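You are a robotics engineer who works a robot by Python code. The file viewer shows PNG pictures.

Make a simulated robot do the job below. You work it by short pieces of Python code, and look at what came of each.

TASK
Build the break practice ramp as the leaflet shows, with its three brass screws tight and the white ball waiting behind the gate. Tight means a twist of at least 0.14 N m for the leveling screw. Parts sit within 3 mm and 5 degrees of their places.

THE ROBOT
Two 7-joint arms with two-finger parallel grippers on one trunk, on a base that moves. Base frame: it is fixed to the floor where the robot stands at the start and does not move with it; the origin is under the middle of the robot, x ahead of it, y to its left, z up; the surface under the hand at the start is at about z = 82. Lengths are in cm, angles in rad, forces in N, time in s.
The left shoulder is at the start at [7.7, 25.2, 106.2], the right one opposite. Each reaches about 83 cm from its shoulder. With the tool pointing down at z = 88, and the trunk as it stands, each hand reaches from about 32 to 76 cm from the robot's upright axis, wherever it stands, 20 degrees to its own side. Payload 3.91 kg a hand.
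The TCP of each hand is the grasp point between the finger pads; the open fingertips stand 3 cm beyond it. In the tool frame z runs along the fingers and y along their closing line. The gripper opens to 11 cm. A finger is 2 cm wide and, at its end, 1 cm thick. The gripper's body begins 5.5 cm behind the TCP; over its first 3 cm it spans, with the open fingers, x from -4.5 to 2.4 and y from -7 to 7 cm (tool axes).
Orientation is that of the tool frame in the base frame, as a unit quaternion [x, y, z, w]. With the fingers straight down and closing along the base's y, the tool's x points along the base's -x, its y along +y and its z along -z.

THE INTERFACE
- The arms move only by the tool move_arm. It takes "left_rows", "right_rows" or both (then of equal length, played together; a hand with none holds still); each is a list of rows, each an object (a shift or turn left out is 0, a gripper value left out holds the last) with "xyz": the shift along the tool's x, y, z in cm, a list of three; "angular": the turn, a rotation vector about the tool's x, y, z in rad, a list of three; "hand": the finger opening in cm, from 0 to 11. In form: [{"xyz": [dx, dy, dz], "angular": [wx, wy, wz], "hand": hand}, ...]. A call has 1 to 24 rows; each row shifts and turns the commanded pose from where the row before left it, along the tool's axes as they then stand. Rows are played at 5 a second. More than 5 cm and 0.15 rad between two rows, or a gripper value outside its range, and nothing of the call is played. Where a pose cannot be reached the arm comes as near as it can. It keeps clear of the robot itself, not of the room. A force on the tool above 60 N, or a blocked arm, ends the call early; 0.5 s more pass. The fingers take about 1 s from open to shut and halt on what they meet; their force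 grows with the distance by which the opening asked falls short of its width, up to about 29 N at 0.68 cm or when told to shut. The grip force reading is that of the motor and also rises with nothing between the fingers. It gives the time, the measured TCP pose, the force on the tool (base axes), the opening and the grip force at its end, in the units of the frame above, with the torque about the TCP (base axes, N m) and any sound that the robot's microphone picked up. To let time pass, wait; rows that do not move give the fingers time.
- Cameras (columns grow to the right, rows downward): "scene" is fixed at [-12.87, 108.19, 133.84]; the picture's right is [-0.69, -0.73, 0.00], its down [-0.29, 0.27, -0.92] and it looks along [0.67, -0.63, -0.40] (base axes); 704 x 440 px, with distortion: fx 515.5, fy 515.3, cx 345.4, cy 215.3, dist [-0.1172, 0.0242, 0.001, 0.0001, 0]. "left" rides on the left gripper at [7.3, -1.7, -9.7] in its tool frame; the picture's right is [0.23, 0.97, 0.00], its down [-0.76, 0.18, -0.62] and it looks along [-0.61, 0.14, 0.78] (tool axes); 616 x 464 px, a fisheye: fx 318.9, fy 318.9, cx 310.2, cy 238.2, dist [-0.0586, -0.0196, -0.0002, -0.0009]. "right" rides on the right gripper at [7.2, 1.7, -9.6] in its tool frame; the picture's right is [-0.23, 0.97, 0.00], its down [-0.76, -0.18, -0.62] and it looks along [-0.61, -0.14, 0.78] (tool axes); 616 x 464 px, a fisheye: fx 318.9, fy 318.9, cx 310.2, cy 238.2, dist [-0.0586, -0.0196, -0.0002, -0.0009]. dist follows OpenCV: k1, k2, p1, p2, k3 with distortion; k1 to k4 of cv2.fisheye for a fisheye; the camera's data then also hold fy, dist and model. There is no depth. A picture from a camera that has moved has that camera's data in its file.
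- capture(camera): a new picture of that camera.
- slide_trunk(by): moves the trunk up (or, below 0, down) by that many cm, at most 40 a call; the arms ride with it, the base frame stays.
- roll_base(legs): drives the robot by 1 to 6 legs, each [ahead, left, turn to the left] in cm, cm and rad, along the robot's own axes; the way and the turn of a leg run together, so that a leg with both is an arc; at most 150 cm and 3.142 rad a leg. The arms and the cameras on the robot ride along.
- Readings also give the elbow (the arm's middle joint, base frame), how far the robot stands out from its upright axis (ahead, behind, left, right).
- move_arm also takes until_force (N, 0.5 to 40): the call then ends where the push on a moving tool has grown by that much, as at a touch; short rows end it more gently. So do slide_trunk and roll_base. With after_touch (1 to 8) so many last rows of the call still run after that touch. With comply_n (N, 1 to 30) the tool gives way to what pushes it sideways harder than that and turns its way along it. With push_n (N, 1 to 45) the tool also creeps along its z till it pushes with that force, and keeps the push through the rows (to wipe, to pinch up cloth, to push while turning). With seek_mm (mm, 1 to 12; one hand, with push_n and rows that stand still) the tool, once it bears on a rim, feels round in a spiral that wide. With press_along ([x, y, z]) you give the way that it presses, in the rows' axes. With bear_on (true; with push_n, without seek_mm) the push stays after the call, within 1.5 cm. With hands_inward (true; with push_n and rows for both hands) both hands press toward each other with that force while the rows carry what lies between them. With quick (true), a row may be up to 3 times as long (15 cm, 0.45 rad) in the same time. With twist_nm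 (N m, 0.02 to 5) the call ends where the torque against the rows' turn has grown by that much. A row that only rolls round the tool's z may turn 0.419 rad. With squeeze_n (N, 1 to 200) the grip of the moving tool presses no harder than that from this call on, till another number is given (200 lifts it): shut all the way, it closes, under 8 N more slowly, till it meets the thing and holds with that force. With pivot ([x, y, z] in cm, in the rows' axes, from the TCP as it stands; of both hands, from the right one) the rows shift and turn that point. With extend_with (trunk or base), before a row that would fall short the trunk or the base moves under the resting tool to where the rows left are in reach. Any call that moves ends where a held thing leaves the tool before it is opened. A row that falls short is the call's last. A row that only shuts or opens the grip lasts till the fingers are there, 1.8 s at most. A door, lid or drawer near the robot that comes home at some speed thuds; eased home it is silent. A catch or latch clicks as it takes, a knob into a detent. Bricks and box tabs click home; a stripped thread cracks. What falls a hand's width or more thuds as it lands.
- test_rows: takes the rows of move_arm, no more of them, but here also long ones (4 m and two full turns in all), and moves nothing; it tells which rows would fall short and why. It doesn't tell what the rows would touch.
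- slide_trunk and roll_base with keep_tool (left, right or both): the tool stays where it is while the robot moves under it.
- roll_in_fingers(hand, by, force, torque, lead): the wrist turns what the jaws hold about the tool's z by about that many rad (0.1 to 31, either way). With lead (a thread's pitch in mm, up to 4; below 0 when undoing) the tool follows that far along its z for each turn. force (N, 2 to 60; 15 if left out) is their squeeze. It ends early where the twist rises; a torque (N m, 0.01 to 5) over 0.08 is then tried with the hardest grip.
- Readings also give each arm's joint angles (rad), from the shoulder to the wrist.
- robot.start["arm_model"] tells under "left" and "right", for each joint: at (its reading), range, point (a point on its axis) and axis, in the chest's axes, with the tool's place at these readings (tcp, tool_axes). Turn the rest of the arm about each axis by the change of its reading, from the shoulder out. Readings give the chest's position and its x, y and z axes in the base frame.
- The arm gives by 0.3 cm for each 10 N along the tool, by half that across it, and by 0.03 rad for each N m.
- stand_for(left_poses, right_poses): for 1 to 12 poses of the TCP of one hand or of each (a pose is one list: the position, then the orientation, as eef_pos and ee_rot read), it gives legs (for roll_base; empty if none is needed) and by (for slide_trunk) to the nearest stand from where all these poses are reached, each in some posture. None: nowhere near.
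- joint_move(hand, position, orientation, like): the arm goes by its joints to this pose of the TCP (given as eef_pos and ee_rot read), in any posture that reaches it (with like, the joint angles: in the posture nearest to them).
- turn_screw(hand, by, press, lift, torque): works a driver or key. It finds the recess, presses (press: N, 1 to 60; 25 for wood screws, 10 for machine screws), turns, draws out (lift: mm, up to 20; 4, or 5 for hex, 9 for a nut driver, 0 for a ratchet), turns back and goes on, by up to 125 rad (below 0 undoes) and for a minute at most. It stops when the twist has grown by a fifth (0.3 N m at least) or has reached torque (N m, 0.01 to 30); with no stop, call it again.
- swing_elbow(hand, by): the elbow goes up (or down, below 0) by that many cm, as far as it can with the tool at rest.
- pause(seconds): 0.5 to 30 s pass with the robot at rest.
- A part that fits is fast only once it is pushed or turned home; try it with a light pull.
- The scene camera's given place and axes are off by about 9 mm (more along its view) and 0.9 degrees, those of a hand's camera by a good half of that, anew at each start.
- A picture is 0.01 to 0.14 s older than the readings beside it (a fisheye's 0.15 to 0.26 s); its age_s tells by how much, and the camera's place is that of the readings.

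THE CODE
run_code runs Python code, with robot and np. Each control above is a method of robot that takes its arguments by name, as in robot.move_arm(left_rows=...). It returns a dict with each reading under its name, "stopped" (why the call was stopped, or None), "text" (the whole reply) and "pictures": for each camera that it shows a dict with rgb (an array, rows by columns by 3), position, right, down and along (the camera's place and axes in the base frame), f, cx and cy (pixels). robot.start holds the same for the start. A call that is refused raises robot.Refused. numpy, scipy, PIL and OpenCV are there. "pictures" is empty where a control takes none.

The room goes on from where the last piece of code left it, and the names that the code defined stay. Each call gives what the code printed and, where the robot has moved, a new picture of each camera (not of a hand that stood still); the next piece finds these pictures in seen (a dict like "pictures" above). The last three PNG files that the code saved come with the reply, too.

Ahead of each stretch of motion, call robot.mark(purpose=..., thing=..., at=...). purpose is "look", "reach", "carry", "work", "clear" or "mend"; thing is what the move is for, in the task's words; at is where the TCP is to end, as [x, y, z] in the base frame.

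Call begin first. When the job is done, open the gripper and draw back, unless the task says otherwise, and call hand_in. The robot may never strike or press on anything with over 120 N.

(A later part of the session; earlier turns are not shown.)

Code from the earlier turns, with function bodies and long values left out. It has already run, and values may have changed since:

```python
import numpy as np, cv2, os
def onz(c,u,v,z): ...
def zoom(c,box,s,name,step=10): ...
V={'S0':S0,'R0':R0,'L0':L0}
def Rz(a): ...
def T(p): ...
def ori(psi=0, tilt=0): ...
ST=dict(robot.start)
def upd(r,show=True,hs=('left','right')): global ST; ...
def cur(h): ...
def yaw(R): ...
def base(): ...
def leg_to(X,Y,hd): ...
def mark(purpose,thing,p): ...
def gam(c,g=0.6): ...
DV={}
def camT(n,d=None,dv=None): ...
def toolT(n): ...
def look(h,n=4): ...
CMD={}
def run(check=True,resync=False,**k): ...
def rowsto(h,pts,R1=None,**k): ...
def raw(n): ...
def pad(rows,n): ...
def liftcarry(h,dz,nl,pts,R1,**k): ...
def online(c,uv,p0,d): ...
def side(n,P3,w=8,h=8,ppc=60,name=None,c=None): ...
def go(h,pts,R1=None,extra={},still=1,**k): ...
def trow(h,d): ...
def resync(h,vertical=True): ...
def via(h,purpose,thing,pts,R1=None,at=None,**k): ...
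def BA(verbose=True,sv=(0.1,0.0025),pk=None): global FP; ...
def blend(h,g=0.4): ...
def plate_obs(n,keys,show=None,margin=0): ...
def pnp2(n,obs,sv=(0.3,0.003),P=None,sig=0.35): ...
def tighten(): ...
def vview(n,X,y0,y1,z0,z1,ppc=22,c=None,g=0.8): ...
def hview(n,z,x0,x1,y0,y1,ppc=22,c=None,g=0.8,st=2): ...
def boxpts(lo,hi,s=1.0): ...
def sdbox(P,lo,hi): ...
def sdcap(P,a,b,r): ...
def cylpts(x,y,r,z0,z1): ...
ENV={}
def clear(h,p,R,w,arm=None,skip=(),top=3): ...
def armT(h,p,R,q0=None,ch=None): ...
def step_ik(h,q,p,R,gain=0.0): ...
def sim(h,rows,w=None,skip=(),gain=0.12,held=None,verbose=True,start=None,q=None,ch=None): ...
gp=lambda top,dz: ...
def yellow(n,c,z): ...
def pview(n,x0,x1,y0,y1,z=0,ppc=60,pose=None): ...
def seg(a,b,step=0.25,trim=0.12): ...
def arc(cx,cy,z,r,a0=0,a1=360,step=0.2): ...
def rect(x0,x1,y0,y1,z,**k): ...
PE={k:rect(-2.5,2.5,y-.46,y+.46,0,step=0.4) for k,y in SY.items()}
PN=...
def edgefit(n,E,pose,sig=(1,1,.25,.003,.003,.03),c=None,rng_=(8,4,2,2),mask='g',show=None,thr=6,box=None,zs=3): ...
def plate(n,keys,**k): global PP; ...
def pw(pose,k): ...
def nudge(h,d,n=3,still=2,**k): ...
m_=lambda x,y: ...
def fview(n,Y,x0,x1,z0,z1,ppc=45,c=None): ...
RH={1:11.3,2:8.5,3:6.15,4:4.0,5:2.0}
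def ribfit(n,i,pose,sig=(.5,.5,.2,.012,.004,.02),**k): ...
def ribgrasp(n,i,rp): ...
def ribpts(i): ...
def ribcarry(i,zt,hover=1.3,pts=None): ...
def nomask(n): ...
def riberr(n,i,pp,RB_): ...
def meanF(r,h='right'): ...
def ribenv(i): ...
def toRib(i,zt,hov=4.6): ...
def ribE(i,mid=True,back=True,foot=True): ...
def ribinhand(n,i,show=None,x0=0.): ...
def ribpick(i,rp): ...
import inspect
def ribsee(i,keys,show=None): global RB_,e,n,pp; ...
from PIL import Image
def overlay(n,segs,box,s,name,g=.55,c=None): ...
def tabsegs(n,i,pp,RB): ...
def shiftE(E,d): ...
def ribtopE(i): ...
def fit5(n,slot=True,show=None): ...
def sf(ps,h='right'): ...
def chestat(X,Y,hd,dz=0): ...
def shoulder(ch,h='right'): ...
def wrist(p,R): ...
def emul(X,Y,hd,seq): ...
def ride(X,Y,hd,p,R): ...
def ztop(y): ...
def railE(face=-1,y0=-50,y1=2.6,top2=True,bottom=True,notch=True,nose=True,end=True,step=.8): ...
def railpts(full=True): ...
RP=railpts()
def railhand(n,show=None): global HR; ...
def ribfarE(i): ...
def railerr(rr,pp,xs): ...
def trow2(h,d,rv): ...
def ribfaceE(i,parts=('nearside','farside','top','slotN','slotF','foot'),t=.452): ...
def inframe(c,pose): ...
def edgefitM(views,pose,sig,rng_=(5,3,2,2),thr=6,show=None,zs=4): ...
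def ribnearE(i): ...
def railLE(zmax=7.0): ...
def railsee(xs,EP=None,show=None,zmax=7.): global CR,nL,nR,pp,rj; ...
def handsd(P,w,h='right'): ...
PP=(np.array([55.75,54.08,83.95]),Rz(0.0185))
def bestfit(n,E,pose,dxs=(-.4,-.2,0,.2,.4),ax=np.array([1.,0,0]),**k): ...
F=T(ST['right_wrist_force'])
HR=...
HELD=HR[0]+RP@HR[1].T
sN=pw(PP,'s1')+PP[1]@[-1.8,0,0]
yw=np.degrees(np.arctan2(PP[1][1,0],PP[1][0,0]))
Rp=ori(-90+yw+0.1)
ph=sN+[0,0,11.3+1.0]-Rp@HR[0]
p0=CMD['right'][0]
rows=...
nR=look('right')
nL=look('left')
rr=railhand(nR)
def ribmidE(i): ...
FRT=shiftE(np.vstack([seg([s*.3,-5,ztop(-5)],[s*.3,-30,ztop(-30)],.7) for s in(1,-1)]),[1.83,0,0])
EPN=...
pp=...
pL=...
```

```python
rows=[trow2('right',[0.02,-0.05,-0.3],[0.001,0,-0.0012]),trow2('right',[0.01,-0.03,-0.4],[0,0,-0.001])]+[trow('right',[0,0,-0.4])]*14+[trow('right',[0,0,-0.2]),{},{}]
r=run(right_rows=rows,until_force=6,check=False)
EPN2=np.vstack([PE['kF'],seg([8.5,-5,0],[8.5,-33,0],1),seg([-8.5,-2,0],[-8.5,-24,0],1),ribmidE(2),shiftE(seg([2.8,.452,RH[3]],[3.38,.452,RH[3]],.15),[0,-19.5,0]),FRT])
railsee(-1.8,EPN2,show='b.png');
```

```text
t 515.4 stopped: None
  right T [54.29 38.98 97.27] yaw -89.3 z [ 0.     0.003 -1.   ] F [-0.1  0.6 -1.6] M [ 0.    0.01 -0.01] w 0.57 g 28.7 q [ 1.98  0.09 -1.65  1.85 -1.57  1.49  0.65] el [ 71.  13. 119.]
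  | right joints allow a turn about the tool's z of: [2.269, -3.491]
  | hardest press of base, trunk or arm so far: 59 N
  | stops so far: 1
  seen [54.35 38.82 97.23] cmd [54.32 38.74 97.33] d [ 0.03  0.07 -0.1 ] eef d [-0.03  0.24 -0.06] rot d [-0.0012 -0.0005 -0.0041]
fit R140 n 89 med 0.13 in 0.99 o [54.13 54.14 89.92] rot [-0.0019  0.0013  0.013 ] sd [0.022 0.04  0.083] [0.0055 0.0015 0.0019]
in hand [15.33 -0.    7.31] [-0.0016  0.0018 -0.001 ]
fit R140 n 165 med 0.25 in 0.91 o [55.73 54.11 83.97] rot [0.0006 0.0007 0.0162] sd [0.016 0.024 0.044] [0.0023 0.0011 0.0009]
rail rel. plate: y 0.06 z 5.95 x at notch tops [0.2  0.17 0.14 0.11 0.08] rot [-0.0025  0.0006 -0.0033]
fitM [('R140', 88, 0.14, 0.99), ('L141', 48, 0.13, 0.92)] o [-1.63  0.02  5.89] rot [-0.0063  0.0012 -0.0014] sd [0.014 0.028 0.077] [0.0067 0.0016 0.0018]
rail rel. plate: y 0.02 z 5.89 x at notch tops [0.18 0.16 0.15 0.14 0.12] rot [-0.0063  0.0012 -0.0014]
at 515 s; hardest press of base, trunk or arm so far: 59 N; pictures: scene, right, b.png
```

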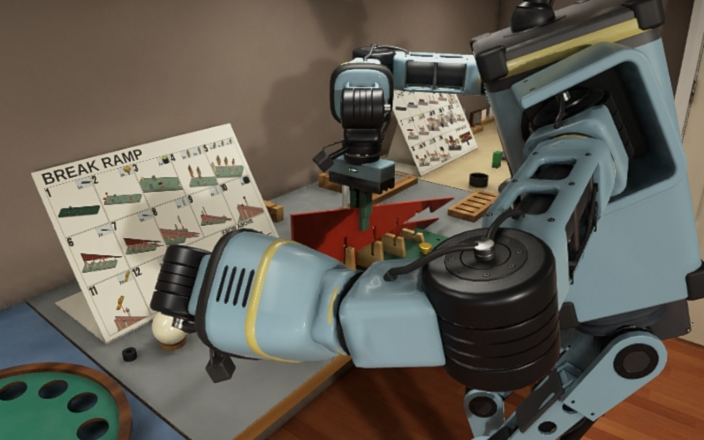

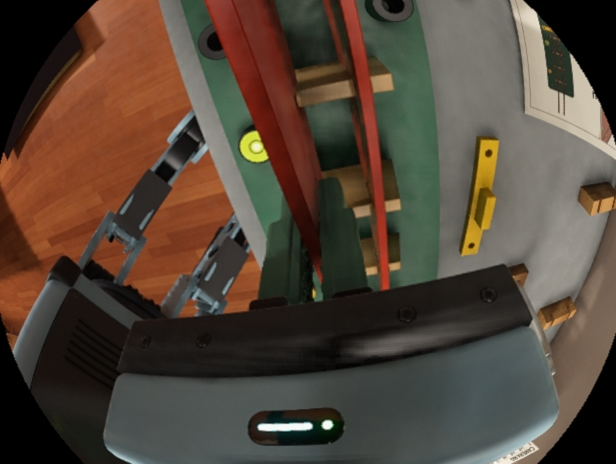

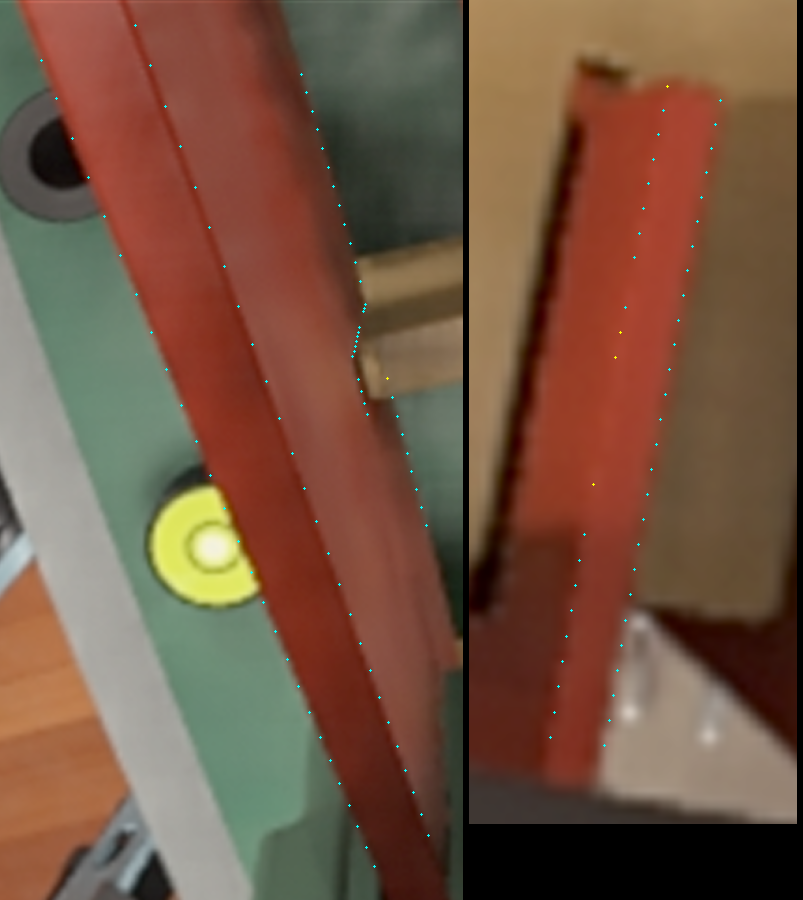

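```python
rows=[trow2('right',[-0.07,0,-0.02],[0.002,0,0.0005]),trow2('right',[-0.03,0,-0.12],[0.001,0,0])]+[trow('right',[0,0,-0.3])]*21
r=run(right_rows=rows,until_force=8,check=False)
EPN3=np.vstack([seg([8.5,-5,0],[8.5,-28,0],1),seg([-8.5,-2,0],[-8.5,-22,0],1),PE['kN'],ribmidE(2),shiftE(np.vstack([seg([s*.3,-7,ztop(-7)],[s*.3,-22,ztop(-22)],.7) for s in(1,-1)]),[1.83,0,0])])
railsee(-1.8,EPN3,show='b.png');
```

```text
t 520.8 stopped: stopped in row 23 (right hand): the force on the tool changed by as much as was asked; the commanded pose now lies on the row's line, as far along as the tool got
  right T [54.14 38.96 91.12] yaw -89.1 z [ 0.003  0.008 -1.   ] F [ 0.3 -0.9  1.5] M [0.25 0.   0.  ] w 0.57 g 28.8 q [ 1.88  0.08 -1.76  1.82 -1.69  1.4   0.65] el [ 71.  13. 116.]
  | right joints allow a turn about the tool's z of: [2.443, -3.665]
  | hardest press of base, trunk or arm so far: 59 N
  | stops so far: 1
  | stopped in row 23 (right hand): the force on the tool changed by as much as was asked; the commanded pose now lies on the row's line, as far along as the tool got
  seen [54.21 38.81 91.07] cmd [54.22 38.76 90.89] d [-0.01  0.05  0.18] eef d [-0.07  0.19  0.23] rot d [ 0.0023 -0.0028 -0.0044]
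fit R142 n 64 med 0.14 in 0.92 o [53.99 54.15 83.76] rot [ 0.0061 -0.0023  0.0126] sd [0.027 0.06  0.089] [0.0057 0.0021 0.0021]
in hand [15.29 -0.02  7.41] [-0.0002  0.0005 -0.0016]
fit R142 n 135 med 0.25 in 0.85 o [55.77 54.12 83.94] rot [ 0.001  -0.0031  0.016 ] sd [0.015 0.016 0.025] [0.0019 0.001  0.0012]
rail rel. plate: y 0.06 z -0.18 x at notch tops [ 0.03 -0.01 -0.04 -0.07 -0.1 ] rot [ 0.0051  0.0008 -0.0035]
fitM [('R142', 64, 0.25, 0.92), ('L143', 51, 0.25, 0.98)] o [-1.78  0.02 -0.25] rot [ 0.0092  0.0001 -0.0043] sd [0.018 0.041 0.087] [0.0078 0.0022 0.0023]
rail rel. plate: y 0.02 z -0.25 x at notch tops [ 0.02 -0.03 -0.07 -0.1  -0.14] rot [ 0.0092  0.0001 -0.0043]
at 521 s; hardest press of base, trunk or arm so far: 59 N; pictures: scene, right, b.png
```

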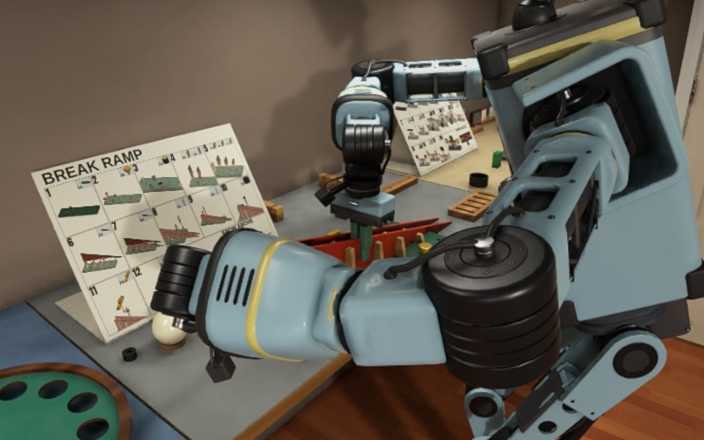

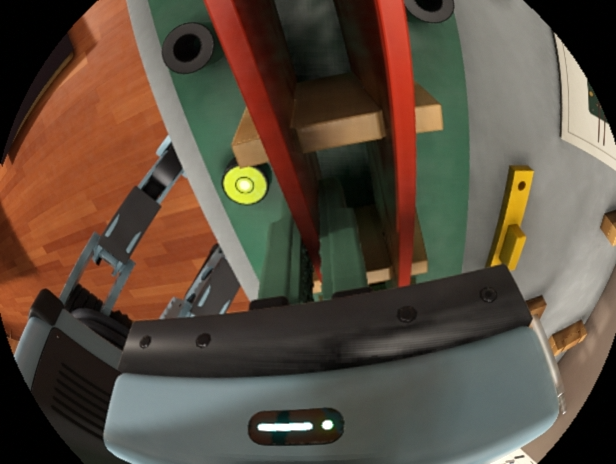

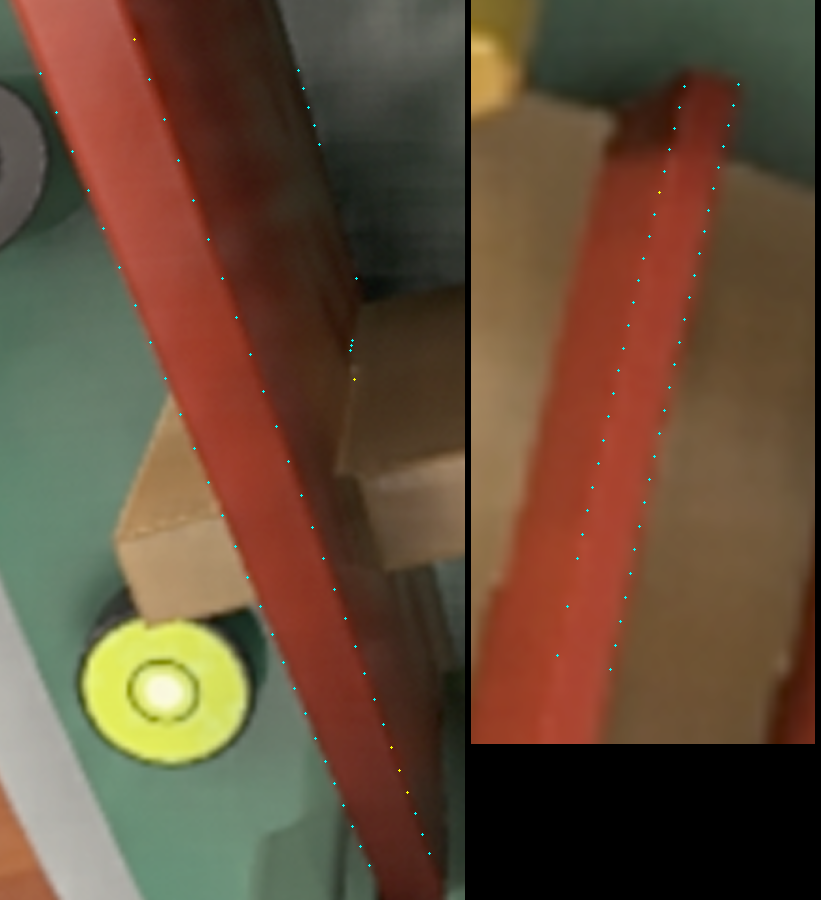

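```python
mark('work','near rail',CMD['right'][0])
r=run(right_rows=[trow('right',[0,0,-0.15])]*4+[{}],until_force=16,check=False)
railsee(-1.8,EPN3);
PP=(np.array([55.76,54.1,83.95]),Rz(0.017))
ENV['rampN']=PP[0]+(RP+[-1.8,0,0])@PP[1].T
S2_=(15,37.5,5);ch=chestat(*S2_)
q=ST['right_joint angles']
for nm,p,R in [('pin1',[78.1,3.5,88.5],ori(-115)),('pin2',[78.1,-1.7,88.5],ori(-115)),('pF',[62.2,15.2,88.5],ori(-115)),('pN',[50.6,15,88.5],ori(-115)),('pN up',[50.6,15,95],ori(-115)),('post',[78.1,8.6,97],ori(-115)),('kF',[61.65,48.2,98],ori(-115)),('kN',[50.05,48,98],ori(-115)),('kN up',[50.05,48,116],ori(-115)),('gate',[70,28,86],ori(-95)),('gate on',[55.8,48.1,104],ori(-179))]:
    q,err,mg,pts=armT('right',p,R,q,ch);print(nm,q.round(2),round(err,2),pts[3].round(0),clear('right',np.array(p),R,2.6,pts,skip=('pins',),top=2))
q=ST['left_joint angles'];bx,by,bh=base()
for f in np.linspace(0,1,5):
    q,err,mg,pts=armT('left',*cur('left'),q,chestat(bx+(S2_[0]-bx)*f,by+(S2_[1]-by)*f,bh+(S2_[2]-bh)*f));print('left keep',q.round(2),round(err,2),pts[3].round(0))
p,R=ride(*S2_,*cur('left'));print('left ride',p.round(1),clear('left',p,R,11))
```

```text
t 521.9 stopped: None
  right T [54.12 38.96 91.12] yaw -89.1 z [ 0.006  0.008 -1.   ] F [ 1.8 -4.1 12.6] M [-0.06 -0.08  0.03] w 0.57 g 29.0 q [ 1.88  0.08 -1.76  1.82 -1.69  1.4   0.65] el [ 70.  13. 116.]
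  | right joints allow a turn about the tool's z of: [2.618, -3.665]
  | hardest press of base, trunk or arm so far: 59 N
  | stops so far: 1
  seen [54.18 38.84 91.11] cmd [54.18 38.88 90.49] d [ 0.01 -0.05  0.62] eef d [-0.05  0.07  0.63] rot d [ 0.0032 -0.0045 -0.0034]
fit R144 n 62 med 0.14 in 0.95 o [53.97 54.18 83.78] rot [ 0.0079 -0.0046  0.0132] sd [0.027 0.067 0.09 ] [0.0057 0.0021 0.0021]
in hand [15.29 -0.02  7.44] [ 0.0007 -0.     -0.002 ]
fit R144 n 135 med 0.24 in 0.86 o [55.75 54.15 83.99] rot [ 0.0014 -0.0026  0.0172] sd [0.015 0.016 0.025] [0.0019 0.001  0.0011]
rail rel. plate: y 0.07 z -0.21 x at notch tops [ 0.01 -0.03 -0.06 -0.09 -0.12] rot [ 0.0064 -0.002  -0.004 ]
fitM [('R144', 62, 0.13, 0.97), ('L145', 51, 0.13, 1.0)] o [-1.76  0.09 -0.15] rot [ 0.0118 -0.0018 -0.0058] sd [0.017 0.039 0.084] [0.0077 0.0021 0.0022]
rail rel. plate: y 0.09 z -0.15 x at notch tops [ 0.03 -0.03 -0.08 -0.12 -0.17] rot [ 0.0118 -0.0018 -0.0058]
pin1 [ 1.8   0.78 -1.66  1.1  -1.58  1.35 -0.72] 0.0 [ 50.  -6. 114.] [(0.7, 'posts'), (1.7, 'strip')]
pin2 [ 1.76  0.83 -1.59  1.02 -1.6   1.37 -0.85] 0.0 [ 48.  -7. 114.] [(1.7, 'strip'), (3.7, 'posts')]
pF [ 1.73  0.94 -1.63  1.93 -1.77  1.4  -0.04] 0.0 [ 46. -10. 113.] [(1.1, 'R5'), (1.4, 'rampF')]
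pN [ 1.63  1.11 -1.62  2.35 -1.91  1.43  0.22] 0.0 [ 41. -14. 113.] [(1.5, 'rampN'), (2.8, 'R5')]
pN up [ 1.8   1.14 -1.57  2.4  -1.71  1.53  0.23] 0.0 [ 41. -14. 116.] [(5.9, 'rampN'), (6.6, 'R5')]
post [ 1.93  0.75 -1.62  1.21 -1.56  1.51 -0.58] 0.0 [ 50.  -5. 118.] [(0.6, 'posts'), (10.2, 'arm-posts')]
kF [ 2.01  0.02 -1.7   1.4  -1.48  1.46  0.32] 0.0 [ 55.  18. 120.] [(1.5, 'rampF'), (3.5, 'R1')]
kN [ 2.07  0.03 -1.72  1.79 -1.49  1.41  0.7 ] 0.0 [ 55.  18. 122.] [(1.5, 'rampN'), (3.2, 'R2')]
kN up [ 2.41  0.04 -1.54  1.65 -1.11  1.58  0.58] 0.0 [ 52.  17. 133.] [(17.7, 'rampN'), (18.3, 'R1')]
gate [ 1.8   0.48 -1.74  1.45 -1.68  1.31 -0.39] 0.0 [ 54.   3. 113.] [(0.1, 'gate'), (5.3, 'R4')]
gate on [ 2.16  0.05 -1.66  1.6  -1.37  1.49  1.61] 0.0 [ 55.  17. 125.] [(5.4, 'rampF'), (5.4, 'rampN')]
left keep [ 1.23  1.19 -1.    1.59  2.19 -1.28 -1.45] 0.0 [ 15.  75. 110.]
left keep [ 1.01  1.28 -0.82  1.79  2.15 -1.13 -1.33] 0.0 [ 14.  80. 110.]
left keep [ 0.81  1.36 -0.68  1.95  2.12 -0.97 -1.22] 0.0 [ 14.  86. 111.]
left keep [ 0.66  1.42 -0.59  2.08  2.06 -0.81 -1.1 ] 0.0 [ 16.  91. 113.]
left keep [ 0.57  1.47 -0.56  2.19  1.95 -0.66 -0.93] 0.0 [ 18.  96. 114.]
left ride [58.1 74.8 93.8] [(2.5, 'ball'), (13.8, 'leaf'), (13.9, 'screws')]
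at 522 s; hardest press of base, trunk or arm so far: 59 N; pictures: scene
```

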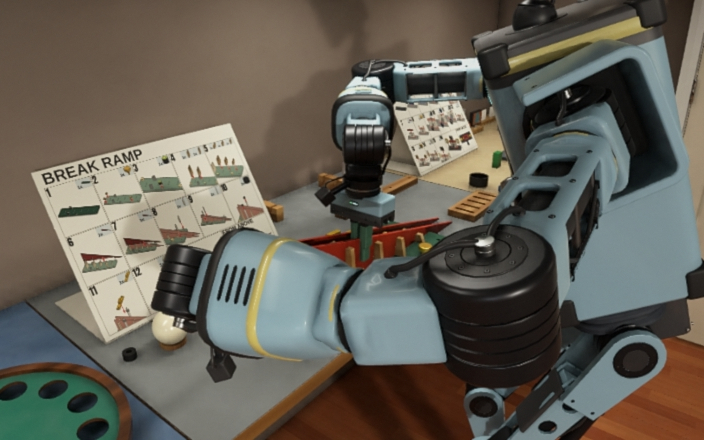

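```python
mark('clear','near rail',[54.2,38.8,102.5])
run(right_rows=[dict(trow('right',[0,0,0.5]),hand=2.0),{}],check=False)
resync('right',True);p0=CMD['right'][0]
rows=rowsto('right',[[p0[0],p0[1],102.8]],None,v=3.2);sim('right',rows,gain=0);run(right_rows=rows)
pr,Rr_=ride(*S2_,*CMD['right']);print(pr,yaw(Rr_))
mark('reach','pin',pr)
r=robot.roll_base(legs=[leg_to(*S2_)],keep_tool='left');upd(r);print(base())
resync('right',True);resync('left',False)
nR=look('right');nL=look('left');DV[nL]=DV['L15'].copy();print(nR,nL)
```

```text
t 522.7 stopped: None
  right T [54.04 39.05 91.12] yaw -89.2 z [ 0.     0.003 -1.   ] F [ 0.5 -0.3 -0.2] M [0.02 0.01 0.  ] w 1.97 g 0.0 q [ 1.88  0.07 -1.76  1.82 -1.69  1.4   0.64] el [ 70.  13. 116.]
  | right joints allow a turn about the tool's z of: [2.618, -3.665]
  | hardest press of base, trunk or arm so far: 59 N
  | stops so far: 1
  seen [54.08 38.9  90.96] cmd [54.18 38.88 90.99] d [-0.09  0.02 -0.03] eef d [-0.14  0.17  0.13] rot d [-0.0044  0.0004 -0.0037]
5 rows; clear [(0.8, 'rampN', 0), (1.3, 'rampF', 0), (2.9, 'R3', 0), (3.1, 'R2', 0), (4.6, 'vialp', 0), (7.6, 'socks', 0)] q [ 2.06  0.09 -1.57  1.84 -1.46  1.55  0.64] elbow end [ 70.  13. 122.] min z 116.0
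t 524.0 stopped: None
  right T [ 54.04  38.84 102.93] yaw -89.2 z [ 0.     0.003 -1.   ] F [ 0.  -0.5 -0.2] M [-0.01  0.    0.02] w 1.97 g 0.1 q [ 2.05  0.09 -1.56  1.85 -1.47  1.56  0.64] el [ 71.  13. 122.]
  | right joints allow a turn about the tool's z of: [2.793, -3.491]
  | hardest press of base, trunk or arm so far: 59 N
  | stops so far: 1
  seen [ 54.14  38.72 102.96] cmd [ 54.06  38.98 102.8 ] d [ 0.08 -0.25  0.16] eef d [-0.02 -0.14  0.13] rot d [0.0015 0.004  0.0014]
[ 50.02557029  46.0159838  102.8       ] -111.52504746723818
t 529.3 stopped: None
  left T [50.76 69.07 93.84] yaw -65.1 z [ 0.324 -0.693 -0.644] F [-0.2 -0.6  0.1] M [-0.01 -0.01  0.01] w 10.99 g 0.1 q [ 1.28  1.53 -1.31  2.2   2.03 -0.57 -0.99] el [ 20.  97. 116.]
  right T [ 50.19  46.14 103.02] yaw -112.1 z [-0.001  0.002 -1.   ] F [ 0.9  0.1 -0.1] M [-0.02  0.03  0.01] w 1.97 g 0.1 q [ 2.05  0.09 -1.56  1.85 -1.47  1.56  0.64] el [ 55.  16. 122.]
  | hardest press of base, trunk or arm so far: 59 N
  | stops so far: 1
(np.float64(15.085444281028737), np.float64(38.29082097375267), np.float64(3.8185925953126985))
R146 L147
at 529 s; hardest press of base, trunk or arm so far: 59 N; pictures: scene, right, left
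```

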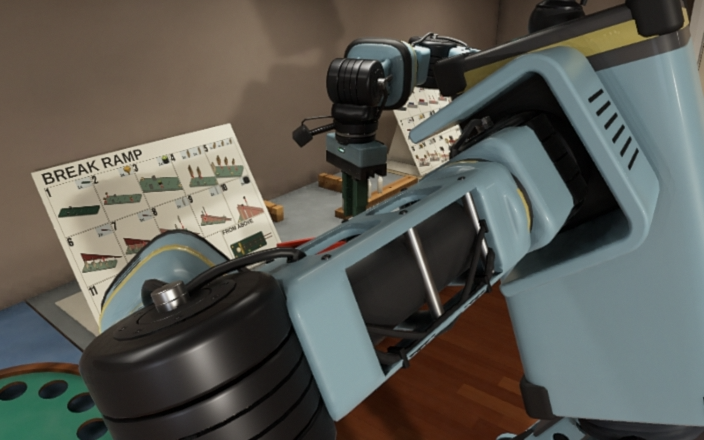

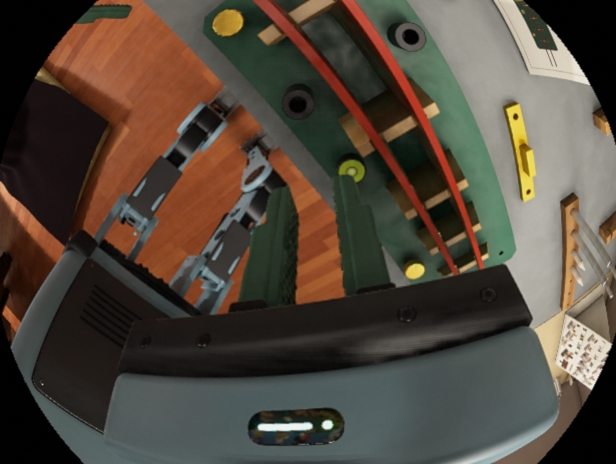

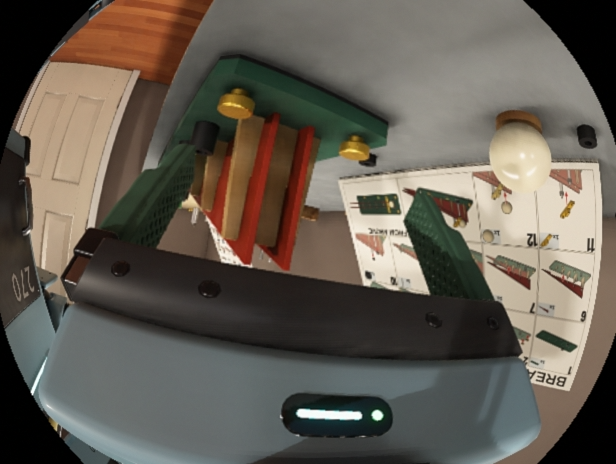

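```python
ims=[side(k,[78.15,13.7,92],w=4,h=20,ppc=45,c=raw(k)) for k in('R121','R122','R135','R136','R137','R119')]+[side('S7',[78.15,13.7,92],w=4,h=20,ppc=45)]
Image.fromarray(np.hstack(ims)).save('a.png')
ims=[side(k,[78.15,3.5,86],w=4,h=8,ppc=70,c=camT(k)) for k in('R2','R11','R135','R121','R119')]
Image.fromarray(np.hstack(ims)).save('b.png')
print(ENV['posts'].min(0),ENV['posts'].max(0),ENV['pins'].min(0),ENV['pins'].max(0))
Image.fromarray(np.hstack([zoom(gam(V['L2'],.8),(110,20,330,130),7,None,0)[::-1,::-1]])).save('c.png')
```

```text
[77.3  7.9 83. ] [78.7 14.4 99.8] [77.5 -2.3 83. ] [78.7  4.1 89. ]
at 529 s; hardest press of base, trunk or arm so far: 59 N; pictures: a.png, b.png, c.png
```

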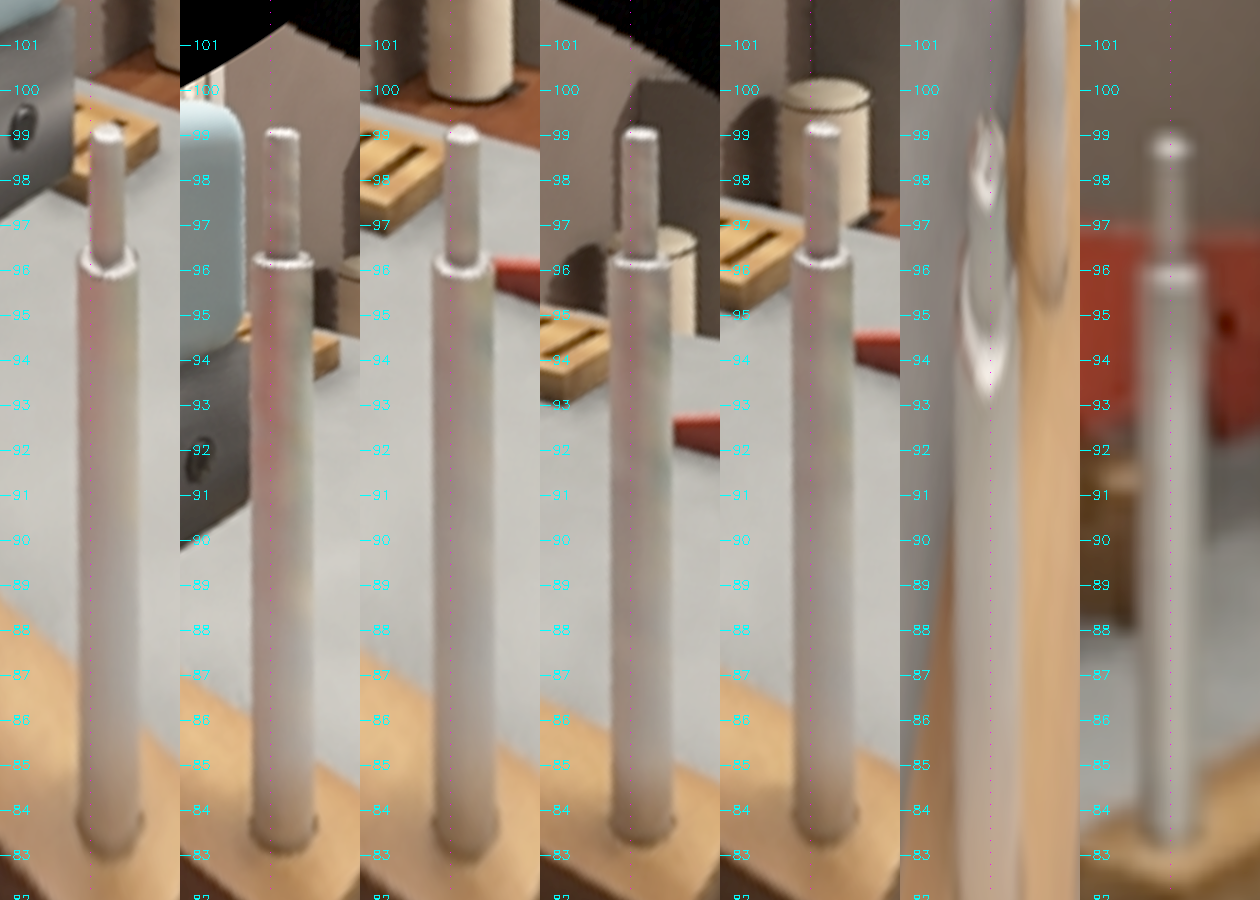

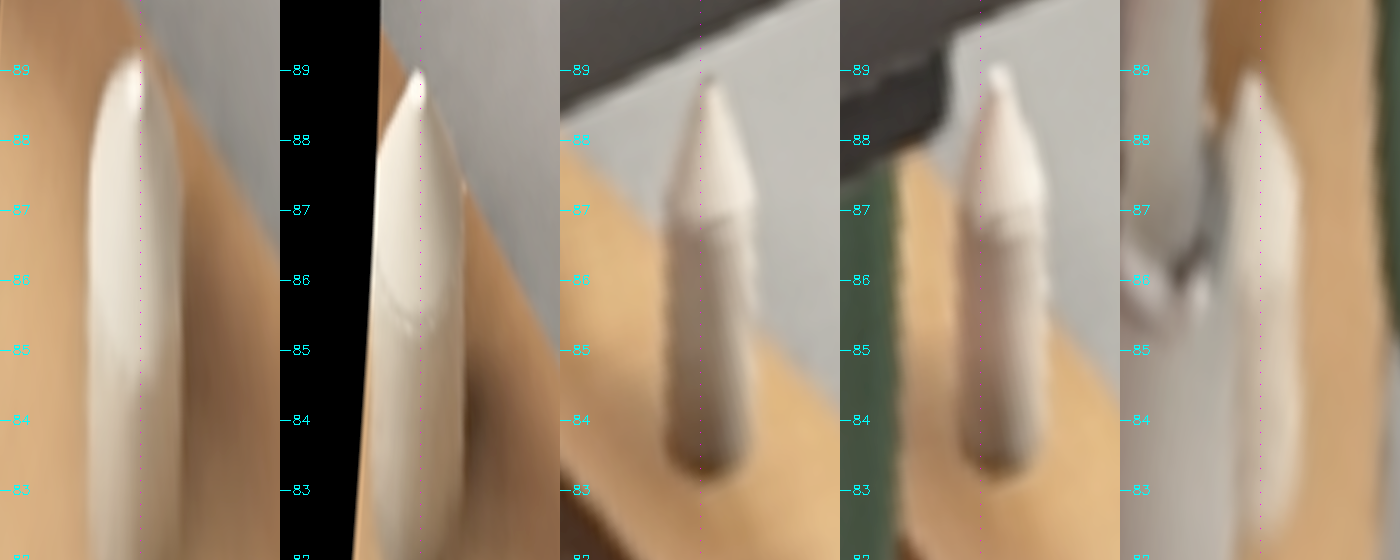

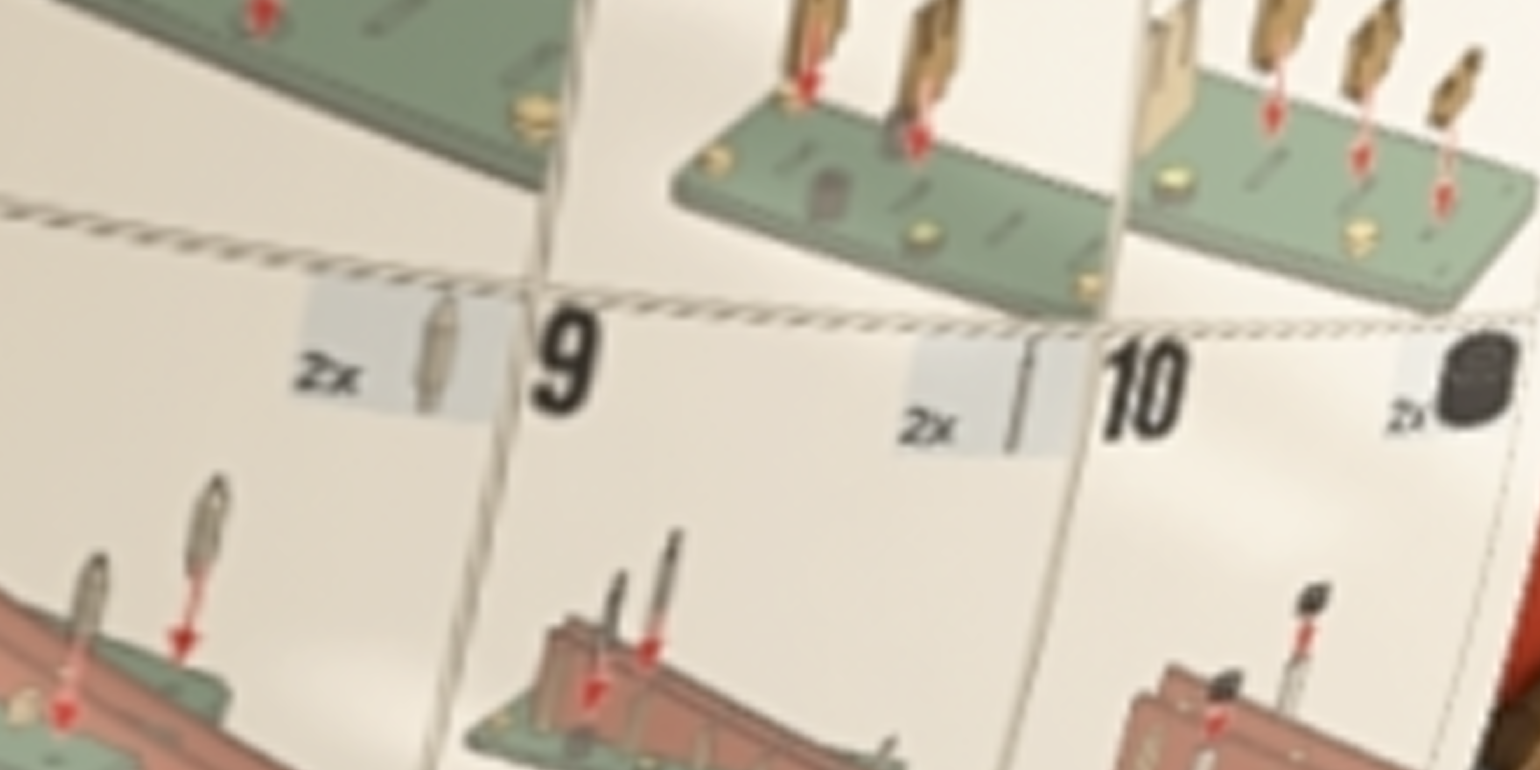

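```python
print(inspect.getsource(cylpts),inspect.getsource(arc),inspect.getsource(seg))
def postpts(x,y,zb=83.0,zs=96.15):
    a=np.linspace(0,2*np.pi,10,endpoint=False)
    return np.array([[x+r*np.cos(t),y+r*np.sin(t),z] for z in np.r_[np.arange(zb,zs,.5),zs,np.arange(zs+.5,zs+3.1,.5)] for r in([.7] if z<=zs else[.4]) for t in a])
ENV.pop('posts');ENV['post1']=postpts(78.15,14.0);ENV['post2']=postpts(78.15,8.8)
for psi in(-105,-112,-120,-128):
    print(psi,[ (t,clear('right',np.array([78.15,3.6,85.4])-ori(psi,t)[:,2]*3,ori(psi,t),2.6,skip=('pins','strip'),top=1)[0]) for t in(0,-5,-10,-15)])
```

```text
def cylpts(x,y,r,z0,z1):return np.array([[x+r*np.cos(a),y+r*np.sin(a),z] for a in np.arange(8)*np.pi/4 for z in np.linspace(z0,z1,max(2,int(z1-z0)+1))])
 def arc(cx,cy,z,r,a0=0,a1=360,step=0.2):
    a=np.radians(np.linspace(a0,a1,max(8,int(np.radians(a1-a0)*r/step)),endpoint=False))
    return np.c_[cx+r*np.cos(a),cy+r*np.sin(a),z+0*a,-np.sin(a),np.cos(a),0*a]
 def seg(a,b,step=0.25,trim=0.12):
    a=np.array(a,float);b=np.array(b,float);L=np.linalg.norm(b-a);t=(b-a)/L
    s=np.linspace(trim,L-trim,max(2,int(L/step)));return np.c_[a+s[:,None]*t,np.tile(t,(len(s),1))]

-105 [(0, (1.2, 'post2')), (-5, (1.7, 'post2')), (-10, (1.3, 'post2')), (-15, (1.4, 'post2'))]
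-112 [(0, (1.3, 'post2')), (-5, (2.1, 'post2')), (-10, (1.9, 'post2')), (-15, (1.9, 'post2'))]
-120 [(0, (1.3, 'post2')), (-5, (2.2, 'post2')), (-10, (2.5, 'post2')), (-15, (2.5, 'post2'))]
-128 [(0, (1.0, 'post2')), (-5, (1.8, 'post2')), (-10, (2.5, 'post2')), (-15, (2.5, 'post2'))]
at 529 s; hardest press of base, trunk or arm so far: 59 N; pictures: none, as the robot has not moved
```

```python
RPn=ori(-118);pin=np.array([78.15,3.6,83.8]);gp=pin+[0,0,4.6]-RPn[:,0]*0.3;hp=gp+[0,0,5.0]
rows=rowsto('right',[[67,11,102],hp+[-0.6,-0.6,4],hp],RPn,rad=[8,3],v=4.4,w=2.6)
sim('right',rows,gain=0);sim('right',rows,gain=0.12)
mark('reach','pin 1',gp);run(right_rows=pad(rows,len(rows)+3))
nR=look('right')
def silE(c,P,r,z0,z1,sides=(1,-1),step=.2,r1=None):
    d=np.array(P,float)-c['position'];d[2]=0;L=np.linalg.norm(d);d/=L;u=np.array([d[1],-d[0],0]);r1=r if r1 is None else r1
    f=lambda r,s:s*u*r*np.sqrt(1-(r/L)**2)-d*r*r/L
    return np.vstack([seg(f(r,s)+[0,0,z0],f(r1,s)+[0,0,z1],step) for s in sides])
def frontarc(c,P,r,z,half=80,back=False,step=.08):
    d=c['position']-np.array(P,float);a=np.degrees(np.arctan2(d[1],d[0]))+(180 if back else 0);return arc(0,0,z,r,a-half,a+half,step)
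c=raw(nR)
E=np.vstack([silE(c,pin,.6,0,3.5),frontarc(c,pin,.6,0),silE(c,pin,.6,3.7,5.0,r1=.08)])
pf=edgefit(nR,E,(pin,np.eye(3)),sig=(.6,.6,.1,.01,.01,1e-4),rng_=(8,5,3,2,2),mask=nomask(nR),show='a.png',zs=9,thr=3)
p,R=toolT(nR);print('pin in tool',(R.T@(pf[0]-p)).round(2))
```

```text
16 rows; clear [(1.5, 'pins', 15), (2.1, 'post2', 15), (5.8, 'rampN', 0), (6.2, 'post1', 15), (6.6, 'strip', 15), (7.1, 'rampF', 1)] q [ 1.87  0.79 -1.63  1.13 -1.57  1.45 -0.67] elbow end [ 49.  -6. 116.] min z 116.0
16 rows; clear [(1.5, 'pins', 15), (2.1, 'post2', 15), (5.8, 'rampN', 0), (6.2, 'post1', 15), (6.6, 'strip', 15), (7.1, 'rampF', 1)] q [ 1.83  0.79 -1.55  1.13 -1.62  1.48 -0.67] elbow end [ 49.  -6. 115.] min z 115.0
t 533.2 stopped: None
  right T [78.02  3.47 93.33] yaw -118.0 z [-0.003  0.005 -1.   ] F [-0.4 -0.1 -0.1] M [-0.02  0.   -0.01] w 2.59 g 0.1 q [ 1.85  0.78 -1.59  1.11 -1.59  1.46 -0.68] el [ 49.  -6. 116.]
  | right joints allow a turn about the tool's z of: [3.665, -2.269]
  | hardest press of base, trunk or arm so far: 59 N
  | stops so far: 1
  seen [77.98  3.38 93.28] cmd [78.01  3.34 93.4 ] d [-0.03  0.04 -0.12] eef d [ 0.01  0.13 -0.07] rot d [0.0035 0.0032 0.0002]
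fit R148 n 68 med 0.24 in 0.88 o [77.98  3.55 83.87] rot [ 0.0081 -0.0018 -0.    ] sd [0.029 0.031 0.091] [0.0064 0.0065 0.0001]
pin in tool [ 0.14 -0.04  9.41]
at 533 s; hardest press of base, trunk or arm so far: 59 N; pictures: scene, right, a.png
```

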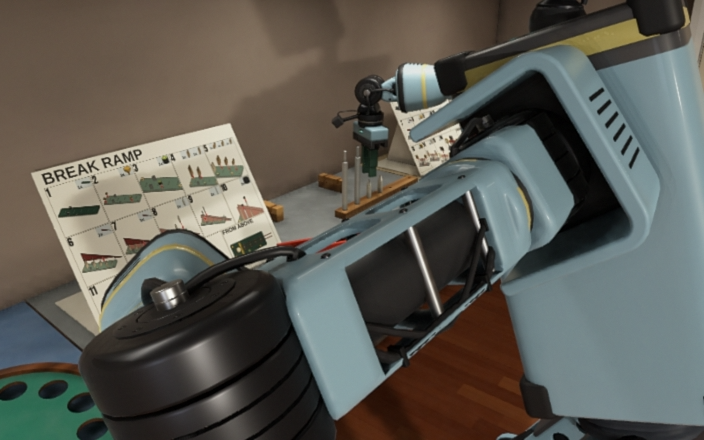

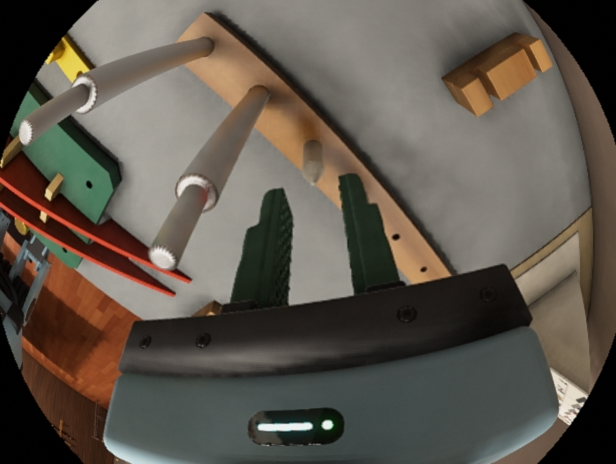

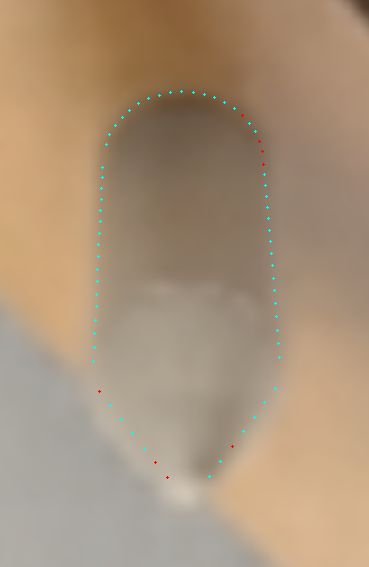

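```python
c=raw(nR)
for nm,uv,z in(('post2 top',(163,258),99.15),('post2 shoulder',(196,192),96.15),('post1 top',(25,132),99.15)):
    P=onz(c,*uv,z);print(nm,P.round(2),'in tool',(R.T@(P-p)).round(2))
d=pf[0]+[0,0,4.6]-R[:,0]*0.25-p;p0=CMD['right'][0];tg=p0+d*[.7,.7,1]
rows=rowsto('right',[[tg[0],tg[1],p0[2]-1],tg],None,v=0.9,rad=.8)
r=run(right_rows=rows+[{},{}],until_force=4,check=False)
nR=look('right');p,R=toolT(nR);c=raw(nR)
E=np.vstack([silE(c,pin,.6,0,3.5),frontarc(c,pin,.6,0)])
pf=edgefit(nR,E,pf,sig=(.4,.4,.1,.004,.004,1e-4),rng_=(6,4,3,2,2),mask=nomask(nR),show='a.png',zs=9,thr=3);print('pin in tool',(R.T@(pf[0]-p)).round(2))
```

```text
post2 top [78.04  8.66 99.15] in tool [ 4.7  -2.46 -5.86]
post2 shoulder [77.87  8.66 96.15] in tool [ 4.62 -2.59 -2.86]
post1 top [77.95 13.7  99.15] in tool [ 9.11 -4.9  -5.84]
t 535.8 stopped: None
  right T [77.94  3.41 88.55] yaw -118.0 z [-0.003  0.005 -1.   ] F [-0.4  0.1  0.7] M [ 0.01 -0.    0.03] w 2.59 g 0.1 q [ 1.76  0.76 -1.6   1.08 -1.61  1.37 -0.69] el [ 49.  -5. 114.]
  | right joints allow a turn about the tool's z of: [3.665, -2.269]
  | hardest press of base, trunk or arm so far: 59 N
  | stops so far: 1
  seen [78.    3.29 88.37] cmd [77.93  3.3  88.59] d [ 0.07 -0.01 -0.23] eef d [ 0.01  0.1  -0.04] rot d [0.0049 0.0027 0.0001]
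fit R149 n 54 med 0.14 in 0.87 o [78.21  3.55 83.89] rot [ 0.0079 -0.0019  0.    ] sd [0.03  0.036 0.092] [0.0038 0.0037 0.0001]
pin in tool [0.32 0.08 4.47]
at 536 s; hardest press of base, trunk or arm so far: 59 N; pictures: scene, right, a.png
```

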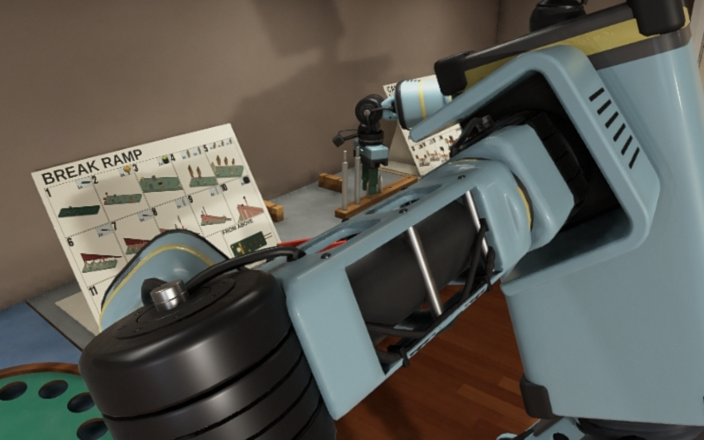

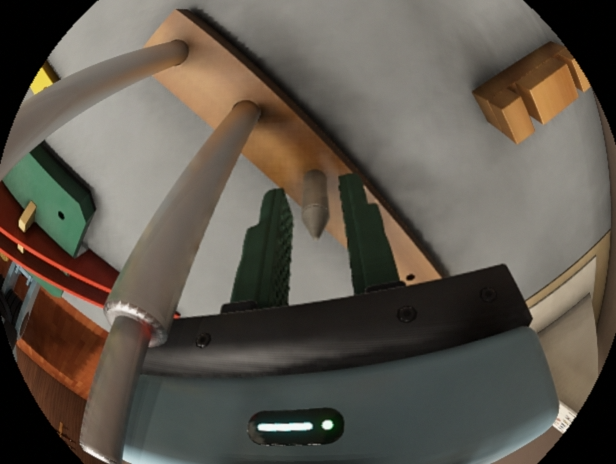

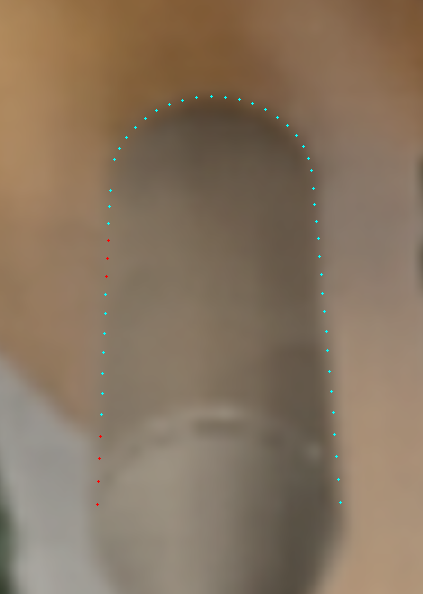

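```python
run(right_rows=[{'hand':0},{}],check=False)
nG=look('right');p,R=toolT(nG);c=raw(nG)
pf=edgefit(nG,np.vstack([silE(c,pin,.6,0,1.4),frontarc(c,pin,.6,0)]),pf,sig=(.4,.4,.05,.003,.003,1e-4),rng_=(4,3,2,2),mask=nomask(nG),thr=3);PB=R.T@(pf[0]-p);print('pin in tool',PB.round(2))
ENV['pins']=cylpts(78.15,-1.6,.6,83.8,88.9)
blend('right',0.4);p0=CMD['right'][0]
hF=pw(PP,'pF');ph=hF+[0,0,2.5]-RPn@PB
rows,ps=liftcarry('right',2.2,3,[[p0[0]-.3,p0[1]-.3,96],[ph[0]+1,ph[1]-1,95],ph],RPn,rad=[2.5,3],v=3.4)
HP=PB+np.array([[0,0,z] for z in np.arange(-5,1.6,.5)]);sim('right',rows,gain=0,held=HP)
mark('carry','pin 1',ph-[0,0,2.5]);run(right_rows=pad(rows,len(rows)+3))
nR=look('right');Image.fromarray(zoom(gam(V[nR],.6),(270,110,360,250),8,None,10)).save('a.png')
```

```text
t 536.6 stopped: None
  right T [77.94  3.41 88.55] yaw -118.0 z [-0.003  0.005 -1.   ] F [-1.6  0.7  0.6] M [ 0.02  0.01 -0.03] w 1.18 g 29.0 q [ 1.76  0.76 -1.6   1.08 -1.61  1.37 -0.69] el [ 49.  -5. 114.]
  | right joints allow a turn about the tool's z of: [3.665, -2.269]
  | hardest press of base, trunk or arm so far: 59 N
  | stops so far: 1
  seen [78.    3.29 88.36] cmd [77.93  3.3  88.59] d [ 0.08 -0.01 -0.23] eef d [ 0.01  0.1  -0.04] rot d [0.005  0.0026 0.0001]
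fit R150 n 32 med 0.19 in 0.88 o [78.17  3.56 83.89] rot [ 0.0078 -0.0021  0.    ] sd [0.022 0.022 0.05 ] [0.003  0.003  0.0001]
pin in tool [0.31 0.04 4.47]
13 rows; clear [(0.4, 'held-strip', 0), (1.8, 'post2', 0), (2.0, 'strip', 0), (2.6, 'R5', 12), (2.7, 'pins', 0), (2.7, 'rampF', 12)] q [ 1.79  0.95 -1.64  1.94 -1.73  1.42 -0.  ] elbow end [ 45. -10. 115.] min z 114.0
t 539.9 stopped: None
  right T [62.22 14.84 90.87] yaw -118.1 z [ 0.001  0.003 -1.   ] F [ 0.1 -0.3 -0.6] M [ 0.04 -0.03 -0.01] w 1.18 g 29.3 q [ 1.82  0.95 -1.67  1.94 -1.72  1.4  -0.01] el [ 45. -10. 115.]
  | right joints allow a turn about the tool's z of: [2.967, -2.967]
  | hardest press of base, trunk or arm so far: 59 N
  | stops so far: 1
  seen [62.06 14.69 90.91] cmd [62.04 14.95 90.92] d [ 0.02 -0.26 -0.02] eef d [ 0.17 -0.12 -0.05] rot d [ 0.0039  0.0017 -0.0003]
at 540 s; hardest press of base, trunk or arm so far: 59 N; pictures: scene, right, a.png
```

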